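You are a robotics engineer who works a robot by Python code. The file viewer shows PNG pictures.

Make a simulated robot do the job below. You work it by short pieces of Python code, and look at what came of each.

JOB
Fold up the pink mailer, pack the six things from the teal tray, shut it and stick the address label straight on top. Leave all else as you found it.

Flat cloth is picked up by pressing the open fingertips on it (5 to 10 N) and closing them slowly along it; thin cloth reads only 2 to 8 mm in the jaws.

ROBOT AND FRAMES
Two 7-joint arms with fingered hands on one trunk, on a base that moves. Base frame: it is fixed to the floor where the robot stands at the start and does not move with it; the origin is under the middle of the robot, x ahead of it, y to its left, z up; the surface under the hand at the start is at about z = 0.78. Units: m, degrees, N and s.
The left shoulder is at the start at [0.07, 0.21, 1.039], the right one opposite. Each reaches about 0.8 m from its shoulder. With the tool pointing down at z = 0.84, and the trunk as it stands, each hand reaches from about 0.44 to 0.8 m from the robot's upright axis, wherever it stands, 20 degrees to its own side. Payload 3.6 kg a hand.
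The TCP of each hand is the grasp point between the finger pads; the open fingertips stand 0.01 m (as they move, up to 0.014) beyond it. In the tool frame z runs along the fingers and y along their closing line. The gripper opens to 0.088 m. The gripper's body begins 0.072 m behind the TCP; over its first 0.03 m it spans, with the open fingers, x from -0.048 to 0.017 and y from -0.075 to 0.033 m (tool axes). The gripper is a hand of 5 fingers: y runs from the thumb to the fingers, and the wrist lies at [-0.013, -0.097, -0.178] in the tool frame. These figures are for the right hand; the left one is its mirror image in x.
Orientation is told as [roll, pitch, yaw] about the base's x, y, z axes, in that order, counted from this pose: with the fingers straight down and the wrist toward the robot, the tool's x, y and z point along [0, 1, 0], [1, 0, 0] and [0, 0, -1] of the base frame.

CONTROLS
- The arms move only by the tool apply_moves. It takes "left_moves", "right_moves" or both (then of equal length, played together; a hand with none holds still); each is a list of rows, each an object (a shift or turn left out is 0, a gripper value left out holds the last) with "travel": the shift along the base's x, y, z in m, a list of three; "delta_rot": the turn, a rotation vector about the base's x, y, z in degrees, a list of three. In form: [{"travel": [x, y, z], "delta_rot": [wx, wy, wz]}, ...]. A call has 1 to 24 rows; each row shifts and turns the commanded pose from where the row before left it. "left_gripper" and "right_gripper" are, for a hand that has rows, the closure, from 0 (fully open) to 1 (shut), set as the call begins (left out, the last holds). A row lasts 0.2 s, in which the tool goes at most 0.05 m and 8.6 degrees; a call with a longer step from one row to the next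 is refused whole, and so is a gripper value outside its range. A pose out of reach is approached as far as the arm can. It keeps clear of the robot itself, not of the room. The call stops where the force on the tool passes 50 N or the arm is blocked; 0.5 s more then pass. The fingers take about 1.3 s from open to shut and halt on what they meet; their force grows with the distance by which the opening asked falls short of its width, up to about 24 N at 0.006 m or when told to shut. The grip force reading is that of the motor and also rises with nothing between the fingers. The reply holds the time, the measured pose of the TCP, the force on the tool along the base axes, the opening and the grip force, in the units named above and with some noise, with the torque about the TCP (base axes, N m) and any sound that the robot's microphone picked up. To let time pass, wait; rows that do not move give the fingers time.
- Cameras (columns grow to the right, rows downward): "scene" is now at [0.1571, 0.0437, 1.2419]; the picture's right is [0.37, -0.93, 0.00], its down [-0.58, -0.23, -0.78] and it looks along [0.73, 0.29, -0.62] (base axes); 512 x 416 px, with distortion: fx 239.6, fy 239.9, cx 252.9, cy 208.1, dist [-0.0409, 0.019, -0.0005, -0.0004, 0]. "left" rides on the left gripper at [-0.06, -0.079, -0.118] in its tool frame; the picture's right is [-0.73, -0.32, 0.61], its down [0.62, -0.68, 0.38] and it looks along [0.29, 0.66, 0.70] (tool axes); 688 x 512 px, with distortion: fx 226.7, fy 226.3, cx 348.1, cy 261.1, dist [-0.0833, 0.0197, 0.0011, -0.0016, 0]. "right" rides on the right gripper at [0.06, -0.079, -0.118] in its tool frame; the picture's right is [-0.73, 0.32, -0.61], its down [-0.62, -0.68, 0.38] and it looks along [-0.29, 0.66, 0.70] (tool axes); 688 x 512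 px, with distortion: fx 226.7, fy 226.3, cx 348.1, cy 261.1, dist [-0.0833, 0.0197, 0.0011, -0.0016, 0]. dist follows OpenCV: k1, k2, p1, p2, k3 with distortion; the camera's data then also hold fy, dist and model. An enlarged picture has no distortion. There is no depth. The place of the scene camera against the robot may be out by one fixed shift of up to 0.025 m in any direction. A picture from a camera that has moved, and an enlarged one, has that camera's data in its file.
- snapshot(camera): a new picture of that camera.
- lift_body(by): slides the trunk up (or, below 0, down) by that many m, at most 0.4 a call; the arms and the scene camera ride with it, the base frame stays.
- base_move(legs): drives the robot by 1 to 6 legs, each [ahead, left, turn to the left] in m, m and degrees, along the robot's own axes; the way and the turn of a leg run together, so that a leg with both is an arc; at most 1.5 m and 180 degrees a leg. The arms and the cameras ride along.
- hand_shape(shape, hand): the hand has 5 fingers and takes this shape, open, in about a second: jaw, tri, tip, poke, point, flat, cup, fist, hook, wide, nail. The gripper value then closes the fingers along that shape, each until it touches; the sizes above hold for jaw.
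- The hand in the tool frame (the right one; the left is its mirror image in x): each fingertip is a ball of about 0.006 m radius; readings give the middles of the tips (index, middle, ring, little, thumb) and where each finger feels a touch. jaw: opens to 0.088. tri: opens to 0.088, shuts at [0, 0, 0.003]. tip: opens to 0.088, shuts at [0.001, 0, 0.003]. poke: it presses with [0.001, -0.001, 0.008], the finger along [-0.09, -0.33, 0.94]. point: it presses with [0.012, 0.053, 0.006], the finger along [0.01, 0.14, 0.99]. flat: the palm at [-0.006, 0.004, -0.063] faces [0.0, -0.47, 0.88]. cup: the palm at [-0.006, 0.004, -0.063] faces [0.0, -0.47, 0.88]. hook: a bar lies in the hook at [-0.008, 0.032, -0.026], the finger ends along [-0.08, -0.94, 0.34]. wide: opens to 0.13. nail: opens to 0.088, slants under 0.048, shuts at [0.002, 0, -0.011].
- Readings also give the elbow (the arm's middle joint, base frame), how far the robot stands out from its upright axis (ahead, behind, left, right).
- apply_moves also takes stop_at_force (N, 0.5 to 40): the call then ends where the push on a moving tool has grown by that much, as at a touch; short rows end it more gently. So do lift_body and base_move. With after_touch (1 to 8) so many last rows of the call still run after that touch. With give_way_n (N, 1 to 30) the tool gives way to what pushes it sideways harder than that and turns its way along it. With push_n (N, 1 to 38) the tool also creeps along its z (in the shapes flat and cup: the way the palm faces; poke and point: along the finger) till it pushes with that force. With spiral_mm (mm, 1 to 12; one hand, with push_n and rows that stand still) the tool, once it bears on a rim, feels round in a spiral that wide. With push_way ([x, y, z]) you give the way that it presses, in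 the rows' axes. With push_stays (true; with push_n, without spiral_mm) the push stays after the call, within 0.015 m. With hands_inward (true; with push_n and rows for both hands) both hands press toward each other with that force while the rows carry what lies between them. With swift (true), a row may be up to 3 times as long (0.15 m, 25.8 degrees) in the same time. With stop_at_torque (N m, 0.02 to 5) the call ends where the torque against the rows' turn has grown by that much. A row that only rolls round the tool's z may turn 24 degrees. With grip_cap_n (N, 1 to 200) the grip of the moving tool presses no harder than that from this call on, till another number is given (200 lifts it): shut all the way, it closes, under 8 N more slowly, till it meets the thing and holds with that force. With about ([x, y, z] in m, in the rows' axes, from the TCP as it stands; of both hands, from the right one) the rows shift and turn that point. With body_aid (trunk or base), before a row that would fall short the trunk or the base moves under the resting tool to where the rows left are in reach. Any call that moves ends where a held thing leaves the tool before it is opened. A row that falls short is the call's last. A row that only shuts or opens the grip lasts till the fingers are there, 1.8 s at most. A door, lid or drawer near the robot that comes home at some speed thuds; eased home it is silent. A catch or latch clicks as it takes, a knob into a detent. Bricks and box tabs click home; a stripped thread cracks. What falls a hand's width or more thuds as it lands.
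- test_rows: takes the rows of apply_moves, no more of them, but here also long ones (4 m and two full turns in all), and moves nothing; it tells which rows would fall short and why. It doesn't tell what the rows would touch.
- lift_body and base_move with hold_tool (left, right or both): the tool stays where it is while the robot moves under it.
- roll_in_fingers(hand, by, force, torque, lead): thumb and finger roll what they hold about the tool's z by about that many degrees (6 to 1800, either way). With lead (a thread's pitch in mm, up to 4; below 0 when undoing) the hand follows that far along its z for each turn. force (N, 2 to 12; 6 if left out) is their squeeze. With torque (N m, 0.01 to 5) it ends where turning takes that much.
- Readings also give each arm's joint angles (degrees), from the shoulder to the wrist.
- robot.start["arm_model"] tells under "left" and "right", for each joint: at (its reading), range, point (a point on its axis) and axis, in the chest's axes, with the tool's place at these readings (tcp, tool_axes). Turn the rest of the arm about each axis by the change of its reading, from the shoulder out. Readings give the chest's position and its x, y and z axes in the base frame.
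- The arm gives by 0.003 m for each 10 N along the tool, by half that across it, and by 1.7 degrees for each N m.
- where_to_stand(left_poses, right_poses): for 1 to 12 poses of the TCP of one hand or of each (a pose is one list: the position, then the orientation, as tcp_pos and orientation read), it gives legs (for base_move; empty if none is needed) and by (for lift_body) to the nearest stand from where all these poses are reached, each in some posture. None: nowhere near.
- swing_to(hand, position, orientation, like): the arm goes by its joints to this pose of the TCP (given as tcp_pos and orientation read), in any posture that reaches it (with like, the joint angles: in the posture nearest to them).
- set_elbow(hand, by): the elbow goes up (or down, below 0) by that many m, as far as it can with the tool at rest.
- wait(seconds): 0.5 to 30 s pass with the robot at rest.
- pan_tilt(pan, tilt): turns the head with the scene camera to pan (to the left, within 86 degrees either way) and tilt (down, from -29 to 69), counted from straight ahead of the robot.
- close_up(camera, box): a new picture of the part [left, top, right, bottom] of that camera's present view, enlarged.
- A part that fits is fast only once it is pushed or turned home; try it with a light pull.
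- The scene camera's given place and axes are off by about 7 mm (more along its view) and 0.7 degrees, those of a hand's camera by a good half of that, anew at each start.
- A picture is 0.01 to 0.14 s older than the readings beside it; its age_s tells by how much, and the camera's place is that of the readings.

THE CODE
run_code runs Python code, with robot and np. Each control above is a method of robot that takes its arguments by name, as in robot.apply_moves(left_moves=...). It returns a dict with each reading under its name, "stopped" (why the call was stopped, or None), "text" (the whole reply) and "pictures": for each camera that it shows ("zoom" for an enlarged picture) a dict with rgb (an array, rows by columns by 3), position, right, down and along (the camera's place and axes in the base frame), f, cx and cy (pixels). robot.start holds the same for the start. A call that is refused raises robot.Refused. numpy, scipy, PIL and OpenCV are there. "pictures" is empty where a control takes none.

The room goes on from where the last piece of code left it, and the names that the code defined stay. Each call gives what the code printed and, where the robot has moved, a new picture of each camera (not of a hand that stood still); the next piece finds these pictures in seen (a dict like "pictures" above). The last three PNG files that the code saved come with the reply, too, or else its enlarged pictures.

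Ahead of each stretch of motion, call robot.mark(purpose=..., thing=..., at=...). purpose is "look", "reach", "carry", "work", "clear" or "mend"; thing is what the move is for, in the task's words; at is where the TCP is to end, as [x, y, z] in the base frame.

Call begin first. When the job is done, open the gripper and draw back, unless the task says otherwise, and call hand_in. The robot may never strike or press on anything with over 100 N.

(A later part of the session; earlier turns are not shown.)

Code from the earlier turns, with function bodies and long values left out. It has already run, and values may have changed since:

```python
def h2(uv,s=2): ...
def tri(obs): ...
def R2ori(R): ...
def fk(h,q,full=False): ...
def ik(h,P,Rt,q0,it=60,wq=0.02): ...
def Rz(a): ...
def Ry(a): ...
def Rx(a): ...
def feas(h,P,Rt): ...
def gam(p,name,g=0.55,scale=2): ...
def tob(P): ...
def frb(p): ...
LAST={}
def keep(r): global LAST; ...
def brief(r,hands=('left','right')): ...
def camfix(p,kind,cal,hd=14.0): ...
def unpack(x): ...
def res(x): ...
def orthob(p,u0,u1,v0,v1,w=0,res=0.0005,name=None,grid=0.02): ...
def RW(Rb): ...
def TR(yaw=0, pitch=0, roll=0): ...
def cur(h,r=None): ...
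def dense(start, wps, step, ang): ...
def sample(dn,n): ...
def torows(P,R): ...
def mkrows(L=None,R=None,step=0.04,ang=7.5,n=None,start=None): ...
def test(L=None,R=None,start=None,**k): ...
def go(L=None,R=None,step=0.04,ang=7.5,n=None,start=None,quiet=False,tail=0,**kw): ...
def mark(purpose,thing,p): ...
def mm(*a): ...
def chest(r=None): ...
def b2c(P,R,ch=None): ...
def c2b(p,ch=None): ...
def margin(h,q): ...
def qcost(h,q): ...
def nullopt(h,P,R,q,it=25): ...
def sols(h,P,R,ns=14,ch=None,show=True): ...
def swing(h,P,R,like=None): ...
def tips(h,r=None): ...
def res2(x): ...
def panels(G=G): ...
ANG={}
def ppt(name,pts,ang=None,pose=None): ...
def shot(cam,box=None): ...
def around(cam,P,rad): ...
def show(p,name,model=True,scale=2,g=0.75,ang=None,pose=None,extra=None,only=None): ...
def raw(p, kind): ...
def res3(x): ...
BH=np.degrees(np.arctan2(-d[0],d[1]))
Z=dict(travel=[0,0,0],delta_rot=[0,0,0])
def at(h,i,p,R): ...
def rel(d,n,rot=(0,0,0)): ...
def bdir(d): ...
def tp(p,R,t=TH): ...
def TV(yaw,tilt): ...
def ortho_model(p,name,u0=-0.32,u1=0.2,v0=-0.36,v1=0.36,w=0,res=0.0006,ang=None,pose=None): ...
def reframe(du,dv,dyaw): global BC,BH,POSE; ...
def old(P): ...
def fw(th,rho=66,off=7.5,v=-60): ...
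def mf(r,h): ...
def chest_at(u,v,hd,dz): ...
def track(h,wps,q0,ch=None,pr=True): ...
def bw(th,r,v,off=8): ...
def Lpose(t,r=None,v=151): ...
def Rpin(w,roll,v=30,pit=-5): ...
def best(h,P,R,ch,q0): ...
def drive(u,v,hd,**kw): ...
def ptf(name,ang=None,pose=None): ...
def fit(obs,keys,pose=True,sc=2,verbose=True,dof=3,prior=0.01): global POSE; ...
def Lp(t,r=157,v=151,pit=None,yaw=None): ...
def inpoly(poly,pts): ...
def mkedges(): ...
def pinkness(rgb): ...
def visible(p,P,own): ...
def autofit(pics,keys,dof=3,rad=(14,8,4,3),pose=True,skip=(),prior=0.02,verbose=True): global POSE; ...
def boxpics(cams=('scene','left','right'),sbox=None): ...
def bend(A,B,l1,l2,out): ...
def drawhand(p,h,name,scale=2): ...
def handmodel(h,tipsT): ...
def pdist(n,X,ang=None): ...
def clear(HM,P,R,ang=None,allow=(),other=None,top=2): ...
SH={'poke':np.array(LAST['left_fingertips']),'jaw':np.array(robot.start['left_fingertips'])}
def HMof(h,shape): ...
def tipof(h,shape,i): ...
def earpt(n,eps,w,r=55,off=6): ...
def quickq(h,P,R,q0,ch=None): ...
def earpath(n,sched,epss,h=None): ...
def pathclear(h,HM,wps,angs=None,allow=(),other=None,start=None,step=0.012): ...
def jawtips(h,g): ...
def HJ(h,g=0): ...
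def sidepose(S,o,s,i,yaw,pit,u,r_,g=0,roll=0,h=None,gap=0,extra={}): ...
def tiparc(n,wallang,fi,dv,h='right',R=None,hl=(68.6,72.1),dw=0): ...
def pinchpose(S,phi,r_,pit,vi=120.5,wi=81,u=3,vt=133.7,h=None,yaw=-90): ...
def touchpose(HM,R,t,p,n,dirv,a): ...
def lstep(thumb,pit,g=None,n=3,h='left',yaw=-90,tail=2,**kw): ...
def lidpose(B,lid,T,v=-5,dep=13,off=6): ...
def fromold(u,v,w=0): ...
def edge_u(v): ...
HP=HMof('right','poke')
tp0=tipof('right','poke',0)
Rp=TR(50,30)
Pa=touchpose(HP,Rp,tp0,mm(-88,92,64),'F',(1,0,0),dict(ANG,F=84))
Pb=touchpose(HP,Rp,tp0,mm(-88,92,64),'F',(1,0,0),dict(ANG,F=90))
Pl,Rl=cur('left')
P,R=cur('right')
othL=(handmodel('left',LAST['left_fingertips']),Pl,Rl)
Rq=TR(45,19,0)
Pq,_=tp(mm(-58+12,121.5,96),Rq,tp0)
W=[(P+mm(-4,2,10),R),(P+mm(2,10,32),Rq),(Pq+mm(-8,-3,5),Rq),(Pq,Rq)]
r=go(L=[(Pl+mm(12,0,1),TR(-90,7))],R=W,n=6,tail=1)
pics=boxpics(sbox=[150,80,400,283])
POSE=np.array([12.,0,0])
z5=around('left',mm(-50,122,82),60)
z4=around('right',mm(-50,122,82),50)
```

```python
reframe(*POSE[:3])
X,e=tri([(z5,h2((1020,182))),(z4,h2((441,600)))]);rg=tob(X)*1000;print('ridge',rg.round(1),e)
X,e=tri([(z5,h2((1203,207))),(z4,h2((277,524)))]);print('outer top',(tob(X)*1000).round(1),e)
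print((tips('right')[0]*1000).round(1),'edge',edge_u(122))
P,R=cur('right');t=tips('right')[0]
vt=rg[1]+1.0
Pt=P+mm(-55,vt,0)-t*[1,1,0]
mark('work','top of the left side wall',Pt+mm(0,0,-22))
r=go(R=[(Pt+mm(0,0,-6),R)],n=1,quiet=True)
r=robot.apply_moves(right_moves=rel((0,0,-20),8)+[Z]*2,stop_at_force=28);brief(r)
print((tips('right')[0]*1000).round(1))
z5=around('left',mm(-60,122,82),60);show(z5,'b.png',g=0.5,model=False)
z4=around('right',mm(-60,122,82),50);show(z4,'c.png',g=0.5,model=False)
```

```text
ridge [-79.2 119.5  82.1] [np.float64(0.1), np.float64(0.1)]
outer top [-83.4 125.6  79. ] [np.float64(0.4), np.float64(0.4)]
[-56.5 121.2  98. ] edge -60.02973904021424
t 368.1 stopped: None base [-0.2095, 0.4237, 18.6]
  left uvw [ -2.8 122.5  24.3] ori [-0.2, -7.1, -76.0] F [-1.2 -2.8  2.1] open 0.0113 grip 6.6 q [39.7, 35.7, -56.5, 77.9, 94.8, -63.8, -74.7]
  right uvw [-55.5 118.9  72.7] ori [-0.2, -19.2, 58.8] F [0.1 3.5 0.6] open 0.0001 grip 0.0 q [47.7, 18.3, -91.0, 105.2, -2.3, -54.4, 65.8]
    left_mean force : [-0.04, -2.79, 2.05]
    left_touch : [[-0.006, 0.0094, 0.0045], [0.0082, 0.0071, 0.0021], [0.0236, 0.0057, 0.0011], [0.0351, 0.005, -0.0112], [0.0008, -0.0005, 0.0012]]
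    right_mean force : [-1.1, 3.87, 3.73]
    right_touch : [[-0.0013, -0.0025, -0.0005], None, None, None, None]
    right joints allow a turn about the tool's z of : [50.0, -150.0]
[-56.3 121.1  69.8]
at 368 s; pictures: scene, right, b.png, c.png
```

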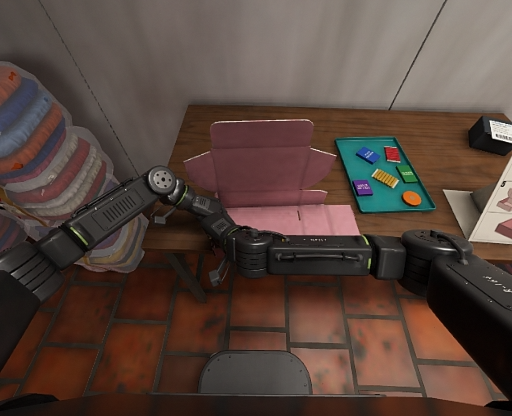

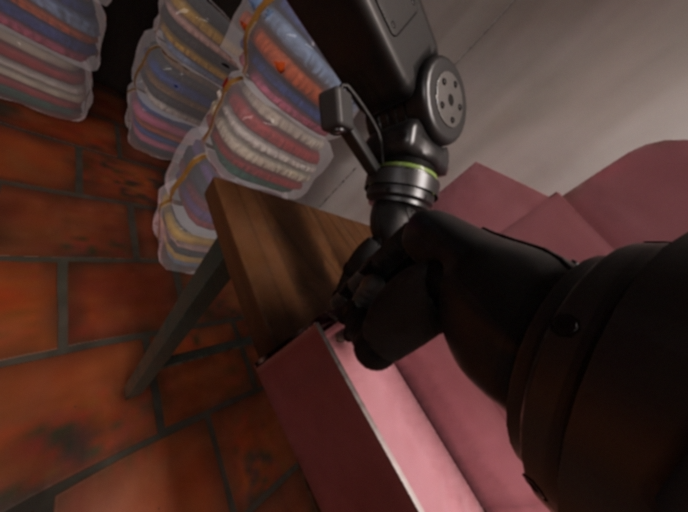

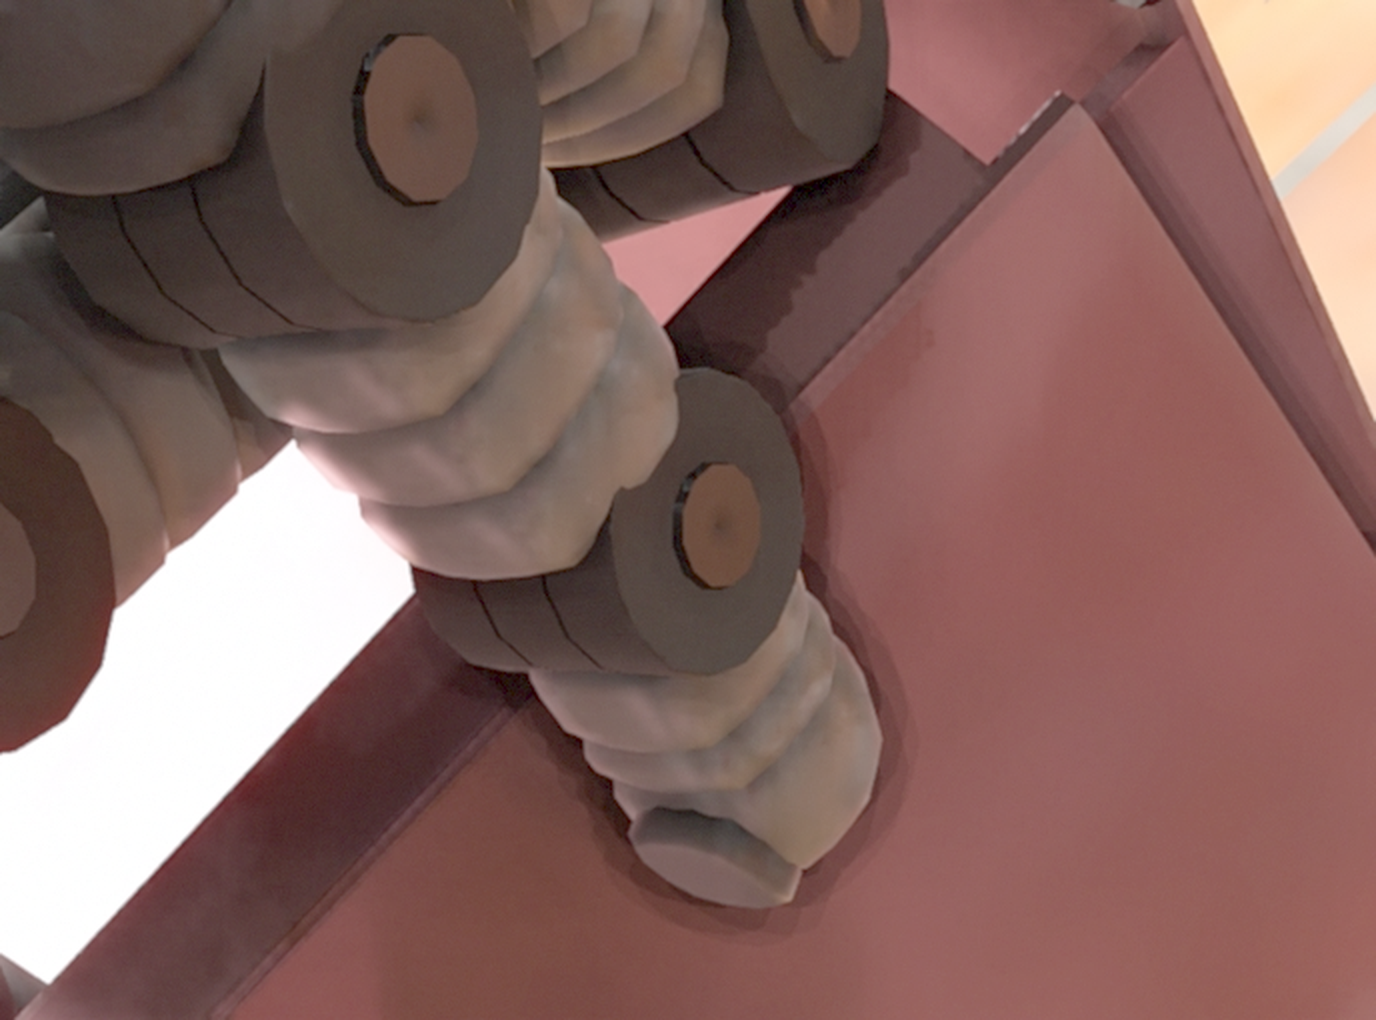

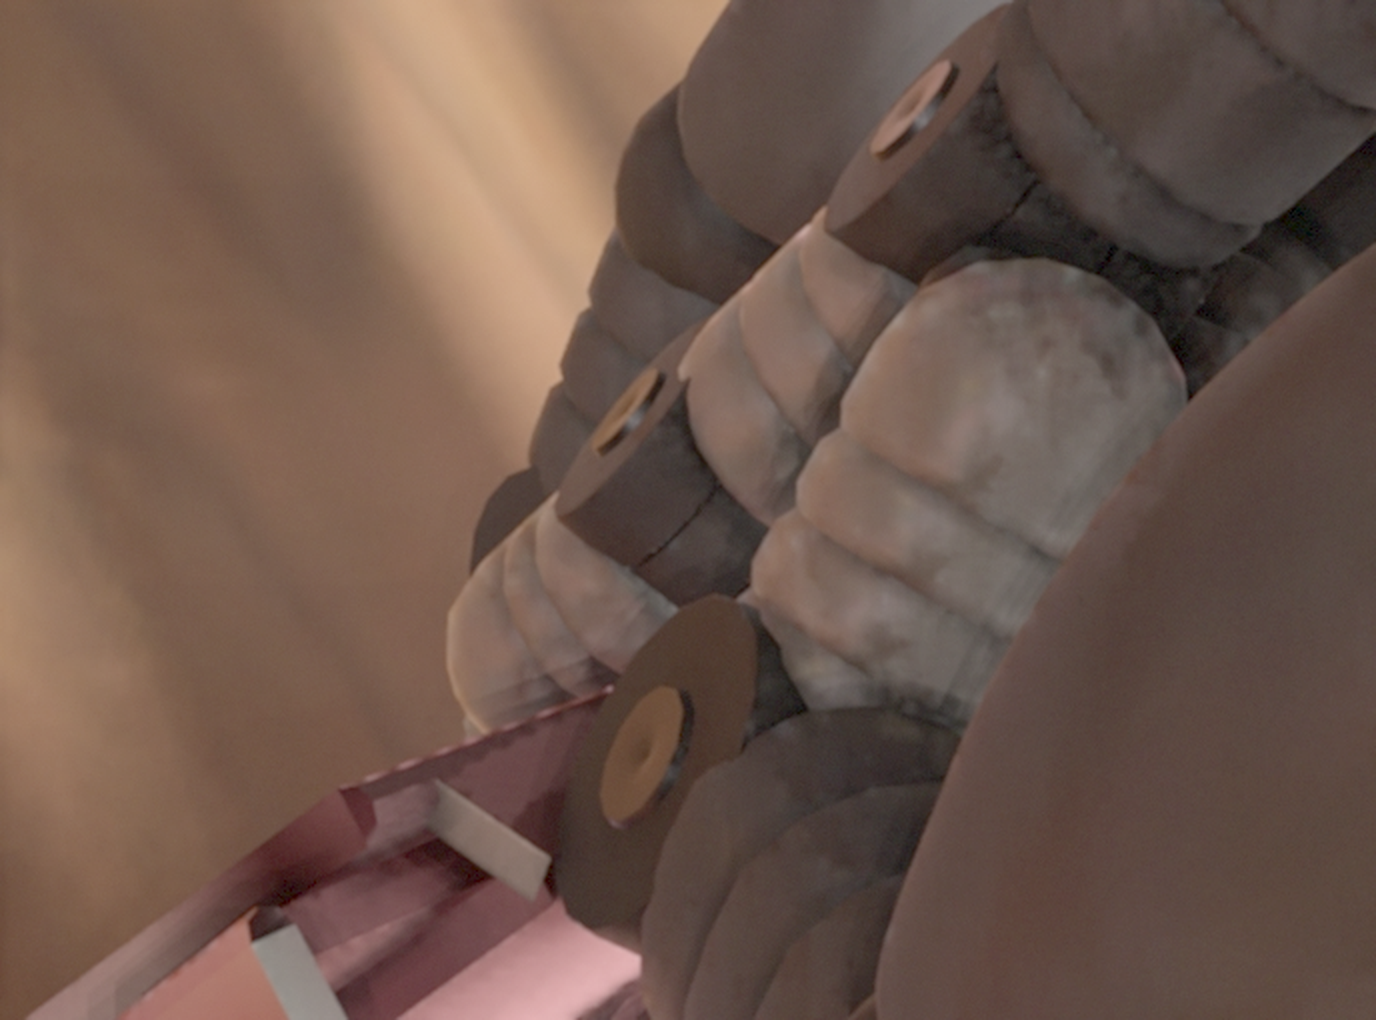

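```python
POSE=np.array([18.,-5,7])
pics=boxpics(sbox=[150,80,400,283])
autofit(pics,['F','B','lid','T','fL','fR'],3,prior=0.05,skip=('sL','iL'),rad=(20,12,6,3))
show(pics[0],'a.png');reframe(*POSE[:3])
print('BH',BH,'centre old',(old(mm(0,0,0))*1000).round(0),'edge u at v=122,0,-122,-270',[round(edge_u(v)) for v in (122,0,-122,-270)])
print((tips('left')*1000).round(1),(cur('left')[0]*1000).round(1),(tips('right')[0]*1000).round(1))
SH['fist']=SH['poke'].copy();SH['fist'][0]=[-0.005,-0.002,-0.038];HK=HMof('right','fist')
for f in ('f0','f1','f2','t1'): print(f,HK[0][HK[2]==f].round(0)[[0,-6,-5,-1]].tolist() if (HK[2]==f).sum()>6 else HK[0][HK[2]==f].round(0).tolist())
ps=shot('scene',[195,180,255,229]);show(ps,'b.png',model=False)
```

```text
pose [11.8 -2.8  7.3] {'F': (85.3, 22), 'B': (89.2, 1), 'lid': (0.9, 9), 'T': (5.3, 72), 'fL': (4.1, 58), 'fR': (1.2, 69)} med px 0.79 n 403
BH 21.85097511464495 centre old [-184.  -29.    0.] edge u at v=122,0,-122,-270 [-56, -68, -79, -93]
[[ -5.7 114.7  22. ]
 [  8.1 113.   24.4]
 [ 24.4 113.3  24.3]
 [ 35.6 113.9  34.8]
 [  2.7 132.6  23.3]] [  1.5 126.1  24.3] [-51.7 131.5  69.8]
f0 [[8.0, 24.0, -65.0], [6.0, 28.0, -32.0], [6.0, 28.0, -32.0], [6.0, 9.0, -25.0]]
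f1 [[-7.0, 27.0, -64.0], [-8.0, 26.0, -27.0], [-8.0, 26.0, -27.0], [-8.0, 3.0, -24.0]]
f2 [[-21.0, 23.0, -68.0], [-21.0, 22.0, -34.0], [-21.0, 22.0, -34.0], [-20.0, 1.0, -31.0]]
t1 [[-8.0, 3.0, -24.0], [-8.0, 1.0, -29.0], [-8.0, -1.0, -34.0], [-8.0, -4.0, -39.0]]
at 368 s; pictures: a.png, b.png
```

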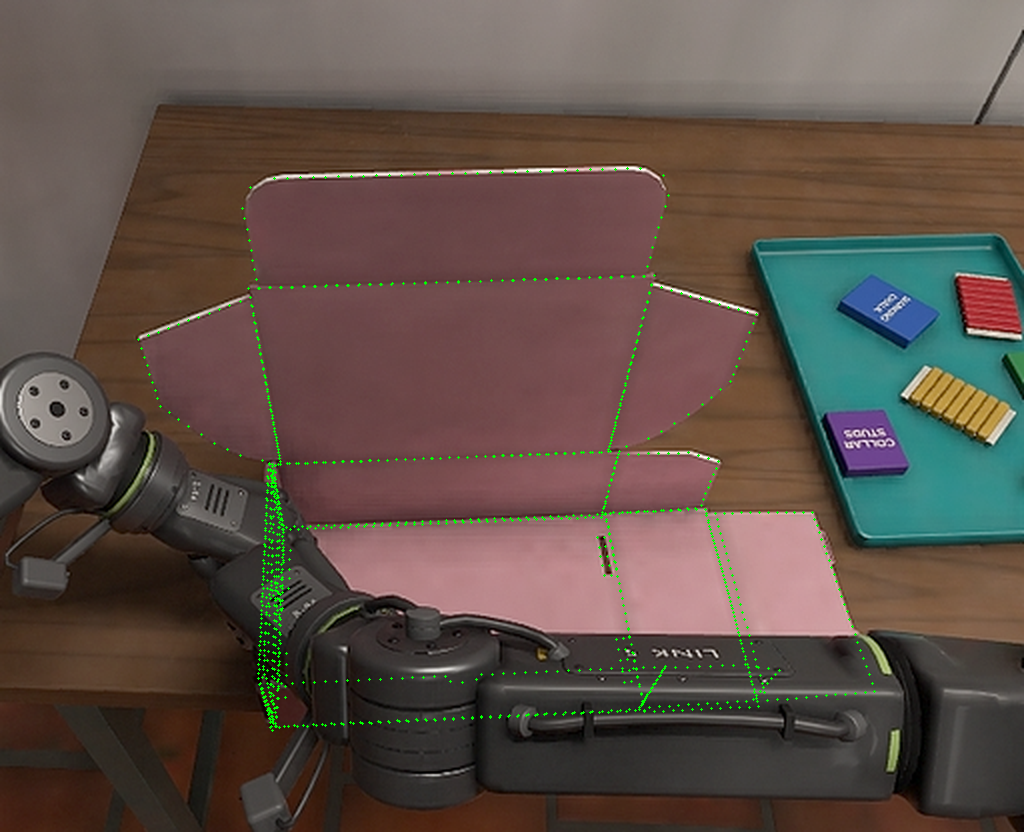

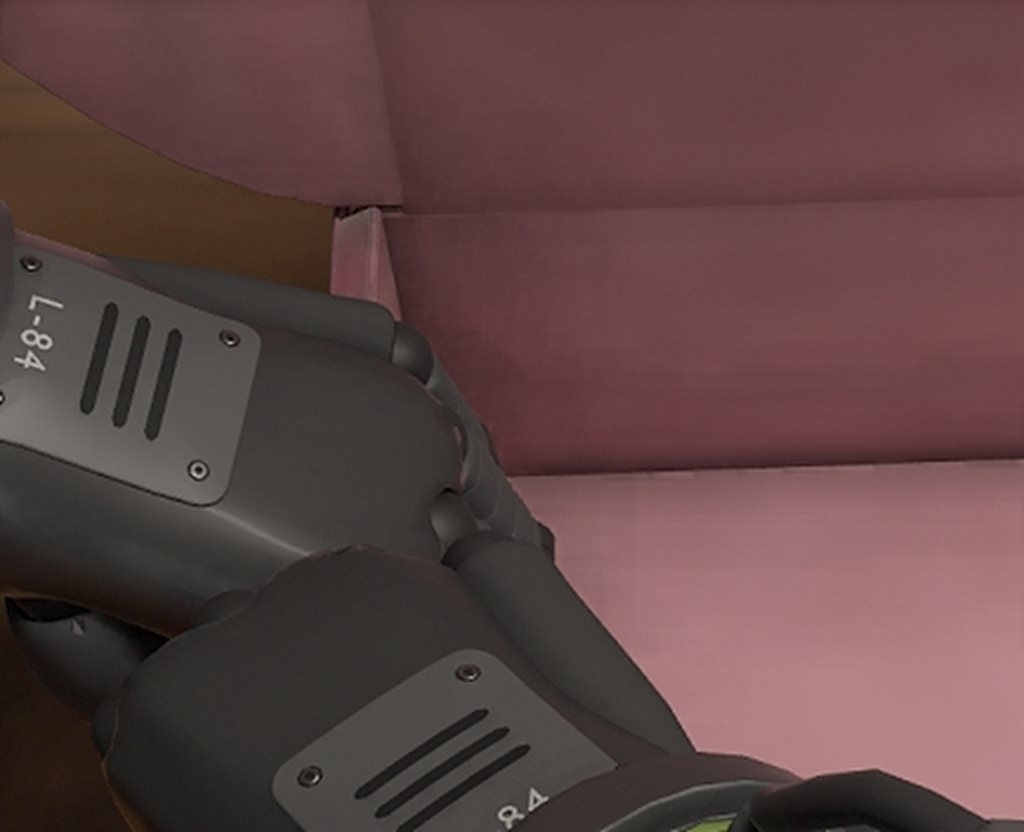

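```python
ANG.update(oL=91,sL=57,iL=123)
Pl,Rl=cur('left');othL=(handmodel('left',LAST['left_fingertips']),Pl+mm(0,-2.5,0),TR(-90,7))
q0=np.array(LAST['right_joint angles'])
for yaw in (55,70,85):
  for pit in (-8,2):
    for roll in (0,-15,-28):
        R=TR(yaw,pit,roll);c=np.array([0.006,0.018,-0.0285]) if roll<-5 else np.array([-0.001,0.016,-0.027])
        for w in np.arange(110,70,-0.5):
            P=mm(-56,120,w)-R@c;X=P*1000+HK[0]@R.T;d=pdist('sL',X)-HK[1]
            if d.min()<=0:break
        q=quickq('right',P,R,q0);ph=R@np.array([0,-.96,.26])
        print(yaw,pit,roll,'contact',X[d.argmin()].round(0),HK[2][d.argmin()],clear(HK,P,R,allow=[(f,n) for f in ('f0','f1','f2') for n in ('sL','iL','oL','eFL')],other=othL,top=2),None if q is None else (q.round(0).tolist(),margin('right',q).min().round(0)))
```

```text
55 -8 0 contact [-48. 120.  89.] f1 [(1, 't0', 'iL'), (1, 't0', 'sL')] ([68.0, 14.0, -100.0, 98.0, 49.0, -54.0, 37.0], np.float64(27.0))
55 -8 -15 contact [-58. 116.  88.] f0 [(2, 't0', 'iL'), (2, 't0', 'sL')] ([70.0, 11.0, -105.0, 101.0, 35.0, -62.0, 42.0], np.float64(19.0))
55 -8 -28 contact [-58. 116.  88.] f0 [(3, 't0', 'iL'), (3, 't0', 'sL')] ([71.0, 7.0, -110.0, 102.0, 26.0, -71.0, 45.0], np.float64(10.0))
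55 2 0 contact [-65. 118.  89.] f0 [(0, 'f4', 'F'), (1, 't0', 'iL')] ([56.0, 19.0, -90.0, 102.0, 36.0, -51.0, 33.0], np.float64(30.0))
55 2 -15 contact [-58. 116.  88.] f0 [(2, 't0', 'iL'), (2, 't0', 'sL')] ([56.0, 17.0, -94.0, 104.0, 20.0, -61.0, 37.0], np.float64(20.0))
55 2 -28 contact [-58. 116.  88.] f0 [(2, 't0', 'iL'), (2, 't0', 'sL')] ([44.0, 14.0, -86.0, 105.0, 3.0, -71.0, 26.0], np.float64(10.0))
70 -8 0 contact [-50. 116.  88.] f1 [(1, 't0', 'iL'), (1, 't0', 'sL')] ([65.0, 15.0, -95.0, 94.0, 59.0, -52.0, 11.0], np.float64(29.0))
70 -8 -15 contact [-57. 115.  88.] f0 [(3, 't0', 'iL'), (3, 't0', 'sL')] ([65.0, 15.0, -98.0, 99.0, 40.0, -57.0, 17.0], np.float64(24.0))
70 -8 -28 contact [-57. 115.  88.] f0 [(3, 't0', 'iL'), (3, 't0', 'sL')] ([65.0, 13.0, -102.0, 103.0, 25.0, -62.0, 22.0], np.float64(19.0))
70 2 0 contact [-65. 116.  88.] f0 [(1, 't0', 'iL'), (1, 't0', 'sL')] ([63.0, 19.0, -96.0, 97.0, 54.0, -41.0, 12.0], np.float64(40.0))
70 2 -15 contact [-57. 116.  88.] f0 [(2, 't0', 'iL'), (2, 't0', 'sL')] ([56.0, 20.0, -91.0, 102.0, 31.0, -50.0, 16.0], np.float64(31.0))
70 2 -28 contact [-57. 116.  88.] f0 [(2, 't0', 'iL'), (2, 't0', 'sL')] ([51.0, 19.0, -90.0, 105.0, 13.0, -57.0, 17.0], np.float64(24.0))
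85 -8 0 contact [-49. 118.  89.] f1 [(1, 'f3', 'other palm'), (3, 't0', 'iL')] ([73.0, 13.0, -104.0, 89.0, 79.0, -44.0, -11.0], np.float64(36.0))
85 -8 -15 contact [-56. 115.  88.] f0 [(3, 't0', 'iL'), (3, 't0', 'sL')] ([70.0, 15.0, -102.0, 96.0, 53.0, -46.0, -2.0], np.float64(35.0))
85 -8 -28 contact [-55. 115.  88.] f0 [(3, 't0', 'iL'), (3, 't0', 'sL')] ([64.0, 16.0, -99.0, 101.0, 32.0, -52.0, 2.0], np.float64(29.0))
85 2 0 contact [-49. 118.  88.] f1 [(1, 't0', 'iL'), (2, 'f3', 'other palm')] ([97.0, -1.0, -142.0, 90.0, 17.0, 4.0, 79.0], np.float64(5.0))
85 2 -15 contact [-56. 116.  88.] f0 [(2, 't0', 'iL'), (2, 't0', 'sL')] ([70.0, 18.0, -106.0, 97.0, 49.0, -33.0, 4.0], np.float64(41.0))
85 2 -28 contact [-55. 116.  88.] f0 [(2, 't0', 'iL'), (2, 't0', 'sL')] ([61.0, 21.0, -99.0, 102.0, 26.0, -41.0, 8.0], np.float64(40.0))
at 368 s; pictures: none, as the robot has not moved
```

```python
P,R=cur('right')
Rk=TR(63,-5,-4)
Pk=mm(-60,124,122)-Rk@np.array([-0.001,0.016,-0.02])
W=[(P+mm(0,3,14),R),(P+mm(-2,0,34),TR(45,14)),(Pk,Rk)]
print(Pk*1000,pathclear('right',HP,W[1:],start=W[0],other=(othL[0],)+cur('left')))
mark('mend','top of the left side wall',Pk)
r=go(R=W,step=0.02,ang=7.5)
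r=robot.apply_moves(left_moves=[Z]*3,grip_cap_n=16);brief(r,['left'])
r=keep(robot.hand_shape(shape='fist',hand='right'));print(np.array(r['right_fingertips'])*1000)
POSE=np.array([-10.,2,-5])
pics=boxpics(sbox=[150,80,400,283])
autofit(pics,['F','B','lid','T','fL','fR'],3,prior=0.05,skip=('sL','iL'),rad=(20,12,6,3))
show(pics[0],'a.png');show(pics[1],'b.png',g=0.55);show(pics[2],'c.png',g=0.55)
```

```text
[-67.67416347 108.06289307 103.4496405 ] [((5, 't0', 'oL'), (np.float64(-51.0), np.float64(132.0), np.float64(87.0))), ((9, 't0', 'oL'), (np.float64(-52.0), np.float64(131.0), np.float64(93.0))), ((14, 't0', 'iL'), (np.float64(-66.0), np.float64(110.0), np.float64(104.0)))]
t 370.0 stopped: None base [-0.2095, 0.4237, 18.6]
  right uvw [-66.2 106.4 104.7] ori [-3.8, 5.0, 84.8] F [ 0.3  0.3 -0.8] open 0.0001 grip 0.1 q [73.8, 15.7, -100.7, 103.5, 51.1, -52.5, 31.3]
    left_touch : [[-0.0054, 0.0084, 0.0033], None, [0.0232, 0.0039, 0.0005], None, [0.0023, -0.0014, 0.0015]]
    right joints allow a turn about the tool's z of : [90.0, -100.0]
t 370.8 stopped: None base [-0.2095, 0.4237, 18.6]
  left uvw [  1.5 125.9  25.2] ori [-0.1, -7.0, -75.9] F [-0.8  0.2  3. ] open 0.0092 grip 16.2 q [39.7, 36.0, -56.5, 78.1, 94.8, -63.8, -74.5]
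    left_mean force : [0.47, -0.38, 1.88]
    left_touch : [[-0.0071, 0.0076, 0.0028], [0.0083, 0.0059, 0.0022], [0.0237, 0.0034, 0.0002], [0.0365, 0.0042, -0.01], [0.0008, -0.0022, 0.0013]]
    right_mean force : [-0.03, -0.04, 0.13]
    left joints allow a turn about the tool's z of : [100.0, -70.0]
[[  5.6  -4.8 -48.1]
 [ -7.7  -7.1 -43.8]
 [-20.9  -9.6 -47.1]
 [-32.5  -8.7 -50.6]
 [ 17.9  16.7 -15.7]]
pose [ 1.7  1.6 -0.3] {'F': (84.1, 52), 'B': (89.0, 0), 'lid': (0.9, 7), 'T': (6.6, 61), 'fL': (6.8, 57), 'fR': (1.4, 54)} med px 0.66 n 458
at 372 s; pictures: scene, right, a.png, b.png, c.png
```

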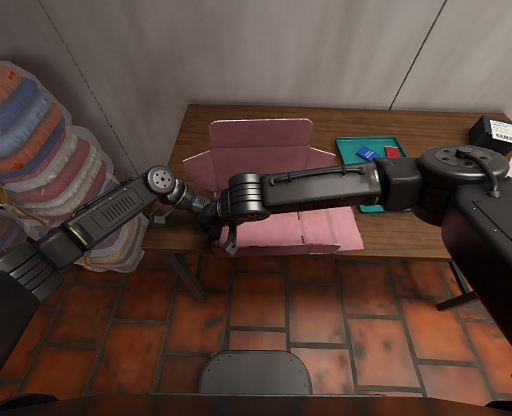

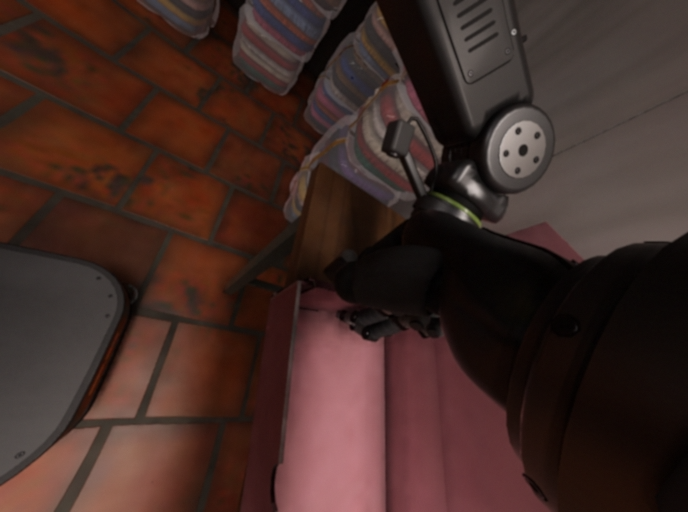

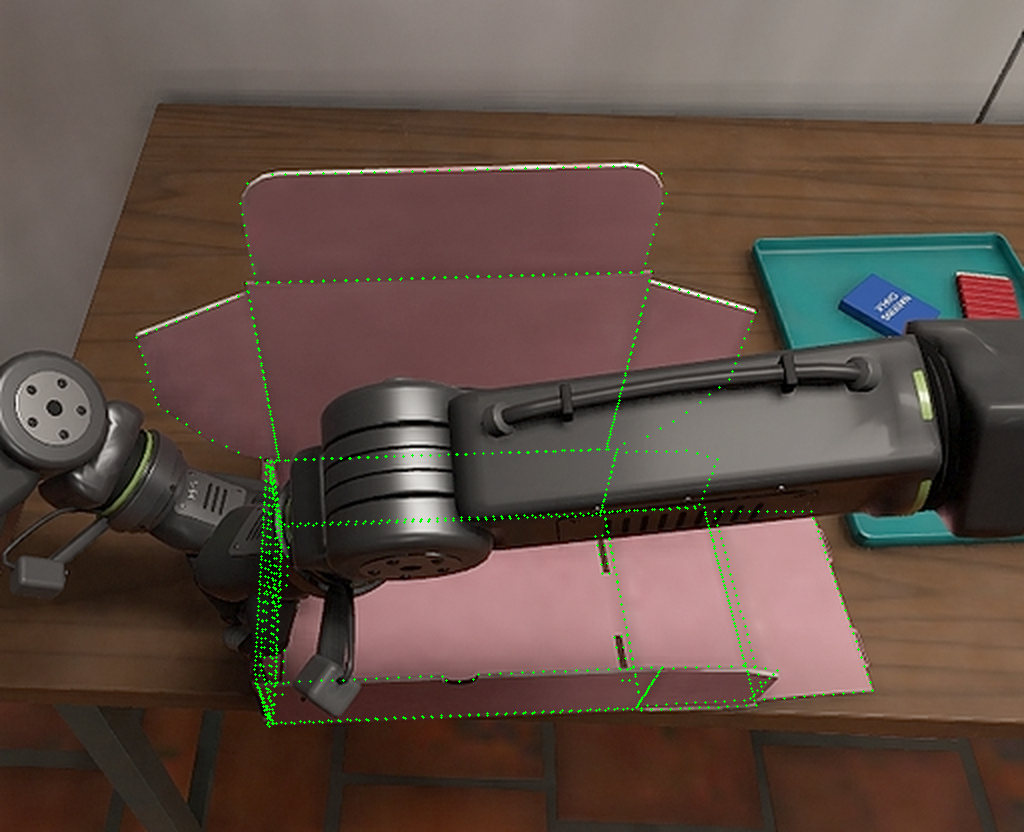

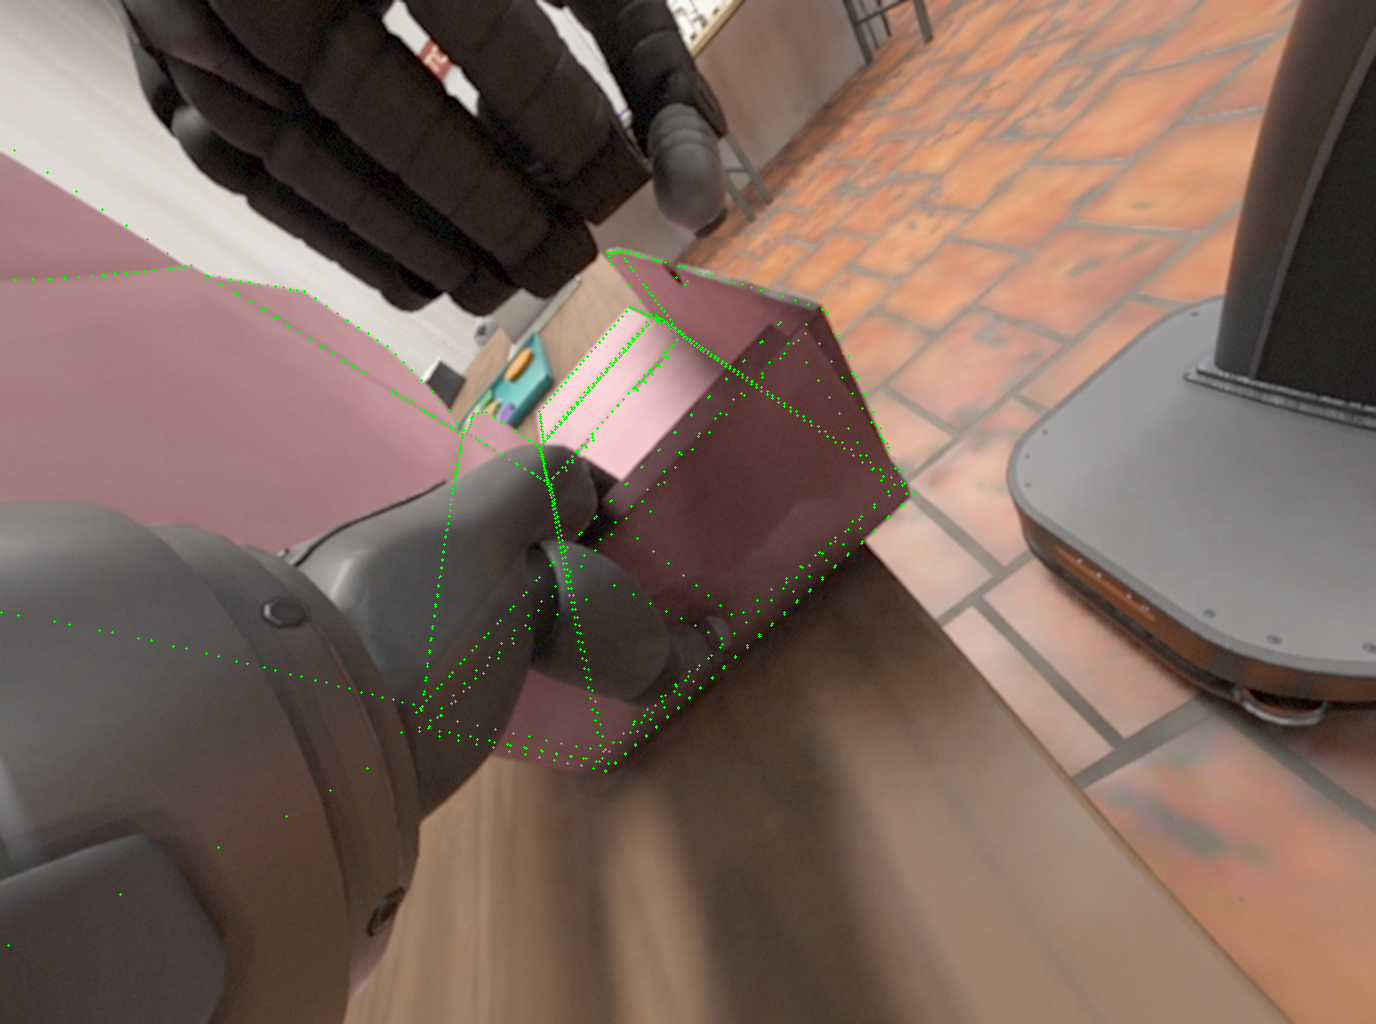

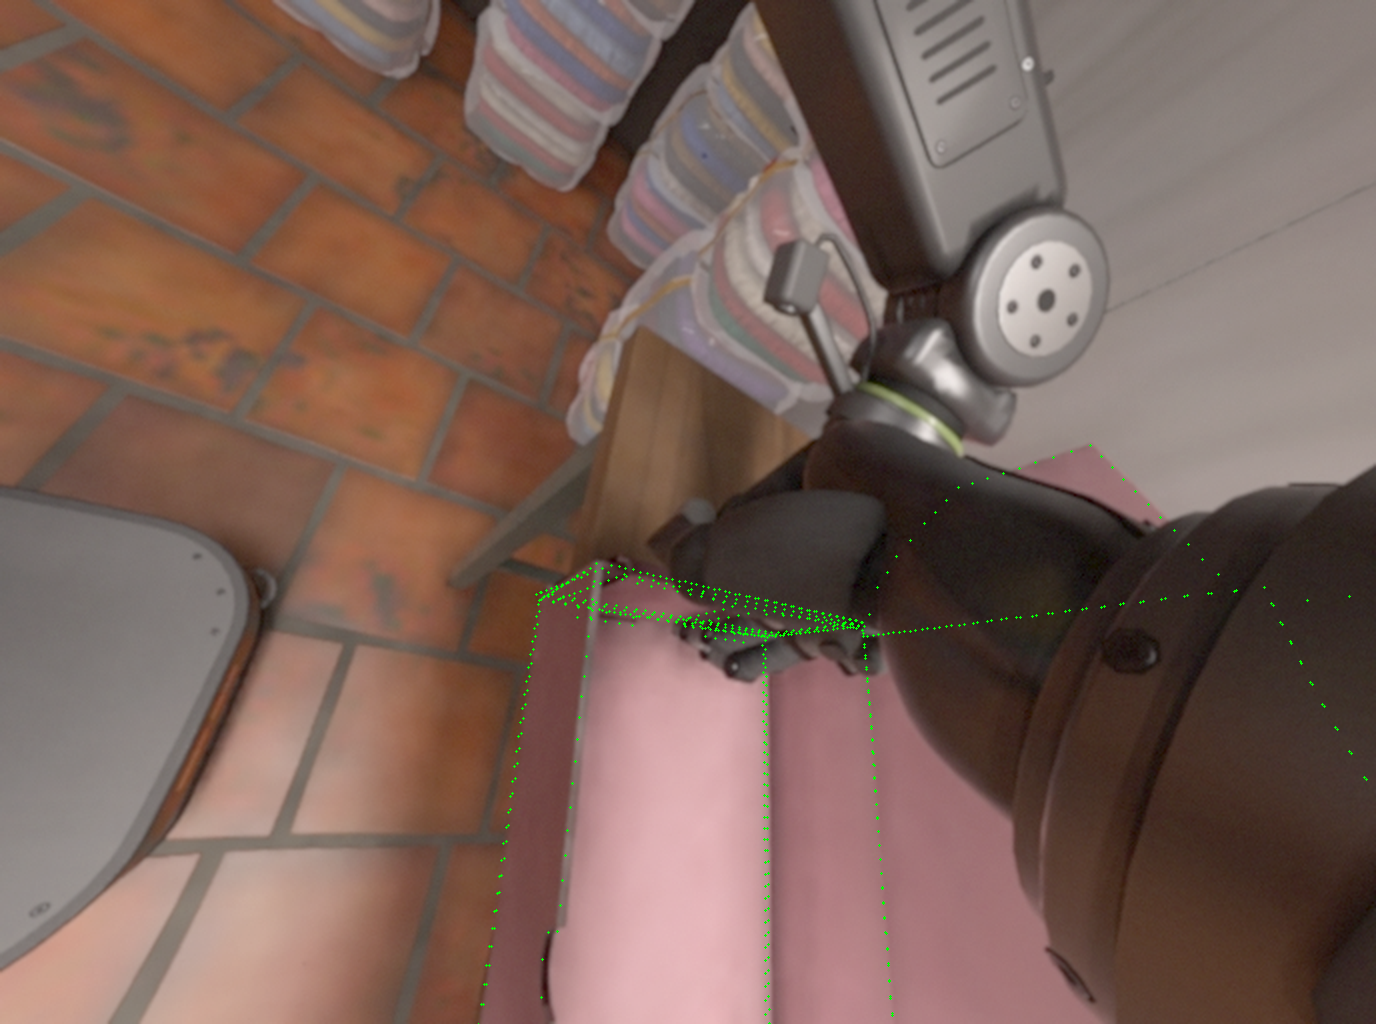

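```python
reframe(*POSE[:3])
SH['fist']=np.array(LAST['right_fingertips'])*[-1,1,1];HK=HMof('right','fist')
P,R=cur('right');X=P+HK[0]@R.T/1000
z5=shot('left',[180,0,420,179]);show(z5,'b.png',g=0.45,model=False,extra=X[np.isin(HK[2],['f0','f1','f2','t0','t1','t4','f4'])])
for f in ('f0','f1','f2','f3','f4','t4'): print(f,HK[0][HK[2]==f].round(0)[[0,-6,-5,-1]].tolist() if (HK[2]==f).sum()>6 else HK[0][HK[2]==f].round(0).tolist())
z4=shot('right',[290,210,450,329]);show(z4,'c.png',g=0.45,model=False,extra=X[np.isin(HK[2],['f0','t0','t4','f4'])])
```

```text
f0 [[8.0, 24.0, -65.0], [7.0, 20.0, -32.0], [7.0, 20.0, -32.0], [6.0, -0.0, -32.0]]
f1 [[-7.0, 27.0, -64.0], [-7.0, 21.0, -28.0], [-7.0, 21.0, -28.0], [-8.0, -2.0, -28.0]]
f2 [[-21.0, 23.0, -68.0], [-21.0, 18.0, -34.0], [-21.0, 18.0, -34.0], [-21.0, -3.0, -33.0]]
f3 [[-34.0, 17.0, -73.0], [-33.0, 17.0, -51.0], [-33.0, 18.0, -46.0], [-33.0, 2.0, -40.0]]
f4 [[10.0, -19.0, -46.0], [11.0, -16.0, -41.0], [12.0, -13.0, -36.0], [13.0, -10.0, -31.0], [14.0, -7.0, -26.0], [14.0, -4.0, -21.0]]
t4 [[14.0, -4.0, -21.0], [15.0, 1.0, -20.0], [16.0, 6.0, -18.0], [17.0, 11.0, -17.0], [18.0, 17.0, -16.0]]
at 372 s; pictures: b.png, c.png
```

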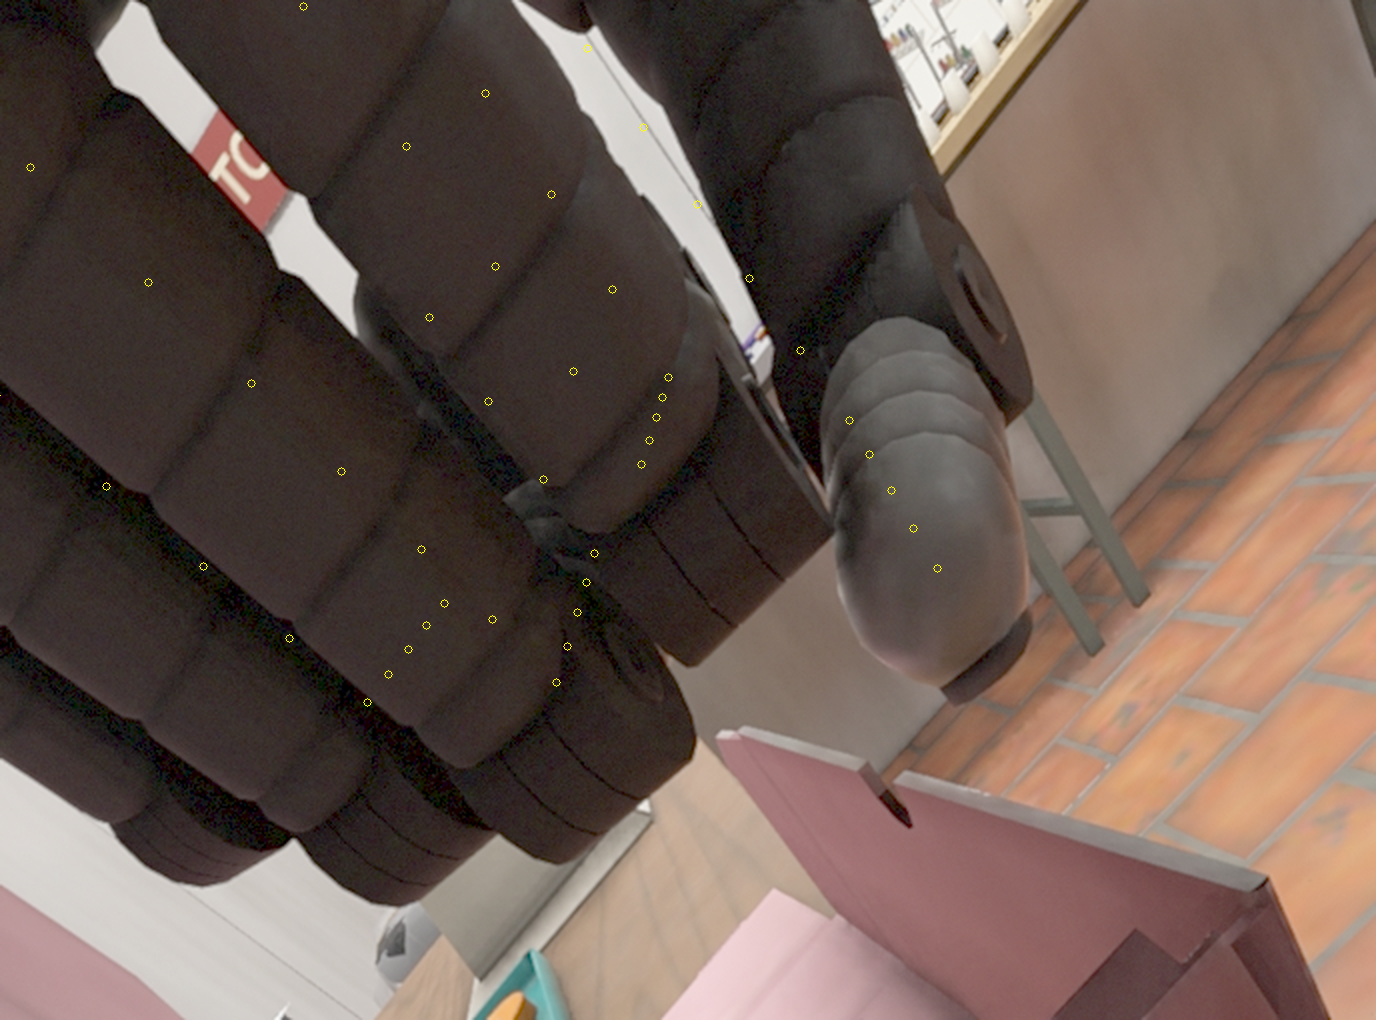

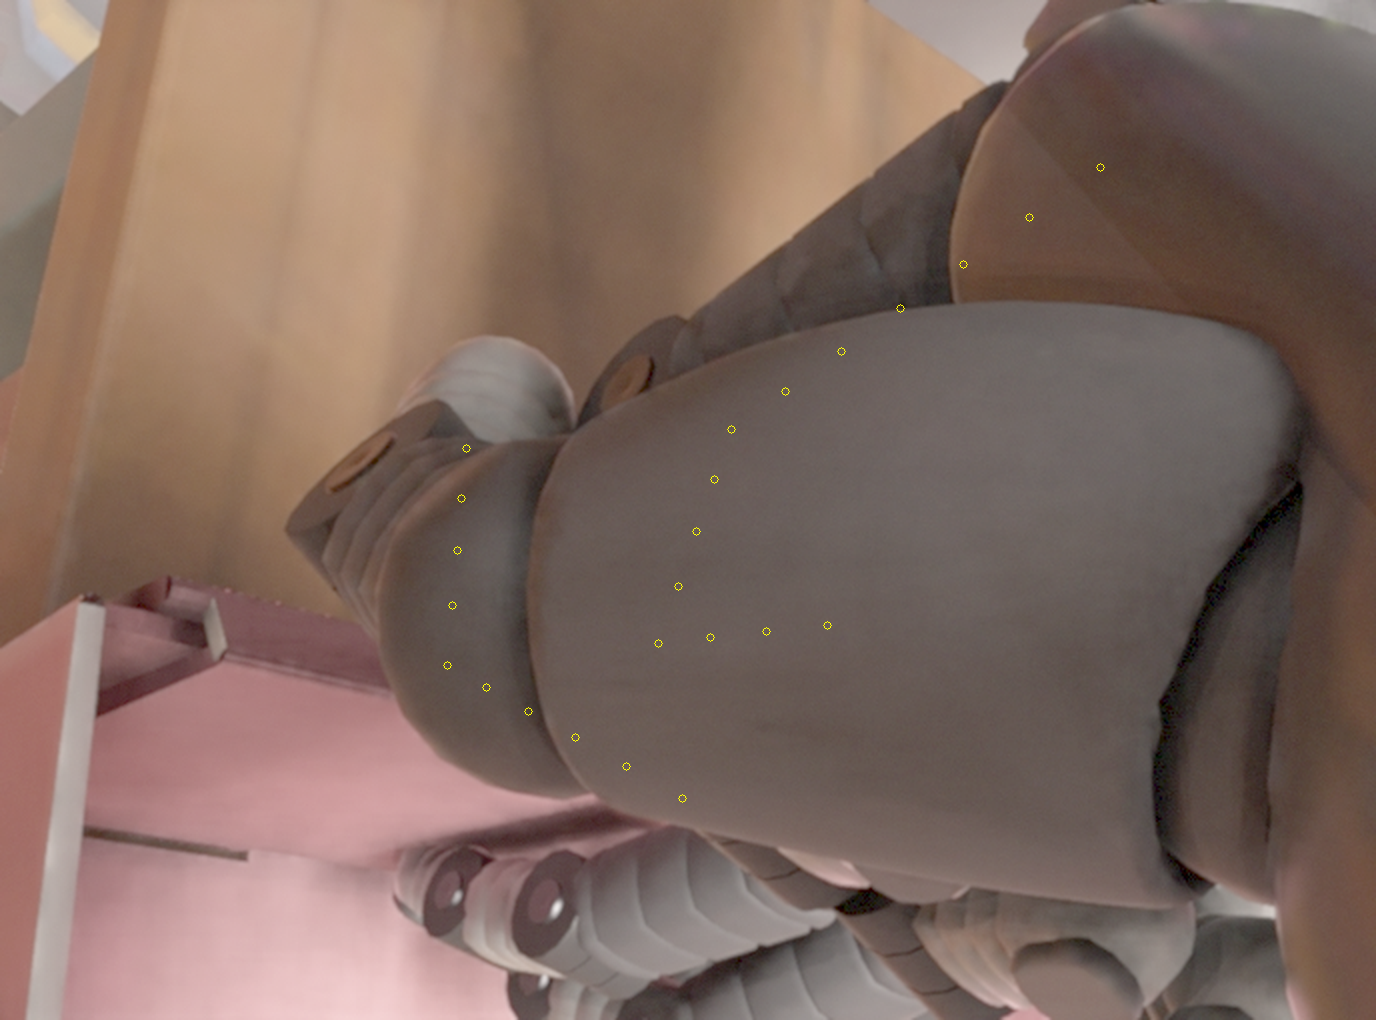

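```python
import inspect
print(ANG, POSE)
brief(LAST,['left','right'])
boxpics()
```

```text
{'F': np.float64(84.1084329067732), 'eFL': 91, 'eFR': np.float64(0.898573940098637), 'B': np.float64(88.98061943200025), 'lid': np.float64(0.8955706054610987), 'oL': 91, 'oR': 0, 'fL': np.float64(6.7722258702216855), 'fR': np.float64(1.431208067820046), 'T': np.float64(6.576738269689581), 'eBL': 91, 'eBR': np.float64(-1.810670017149111), 'sL': 57, 'iL': 123} [0. 0. 0.]
t 372.4 stopped: None base [-0.2095, 0.4237, 18.6]
  left uvw [ -0.8 124.2  25.2] ori [-0.1, -7.0, -75.9] F [ 1.3 -0.7  2.4] open 0.0088 grip 16.0 q [39.7, 36.0, -56.5, 78.2, 94.8, -63.8, -74.5]
  right uvw [-68.5 104.3 104.5] ori [-3.8, 5.0, 84.8] F [-0.3  0.4  0.3] open 0.0001 grip 0.0 q [73.7, 15.8, -100.7, 103.6, 51.0, -52.5, 31.4]
    left_touch : [[-0.0067, 0.0078, 0.0039], [0.008, 0.0059, 0.0019], [0.0243, 0.0037, 0.0014], [0.0361, 0.0038, -0.0101], [0.0015, -0.0023, 0.0015]]
at 372 s; pictures: 543_zoom.png
```

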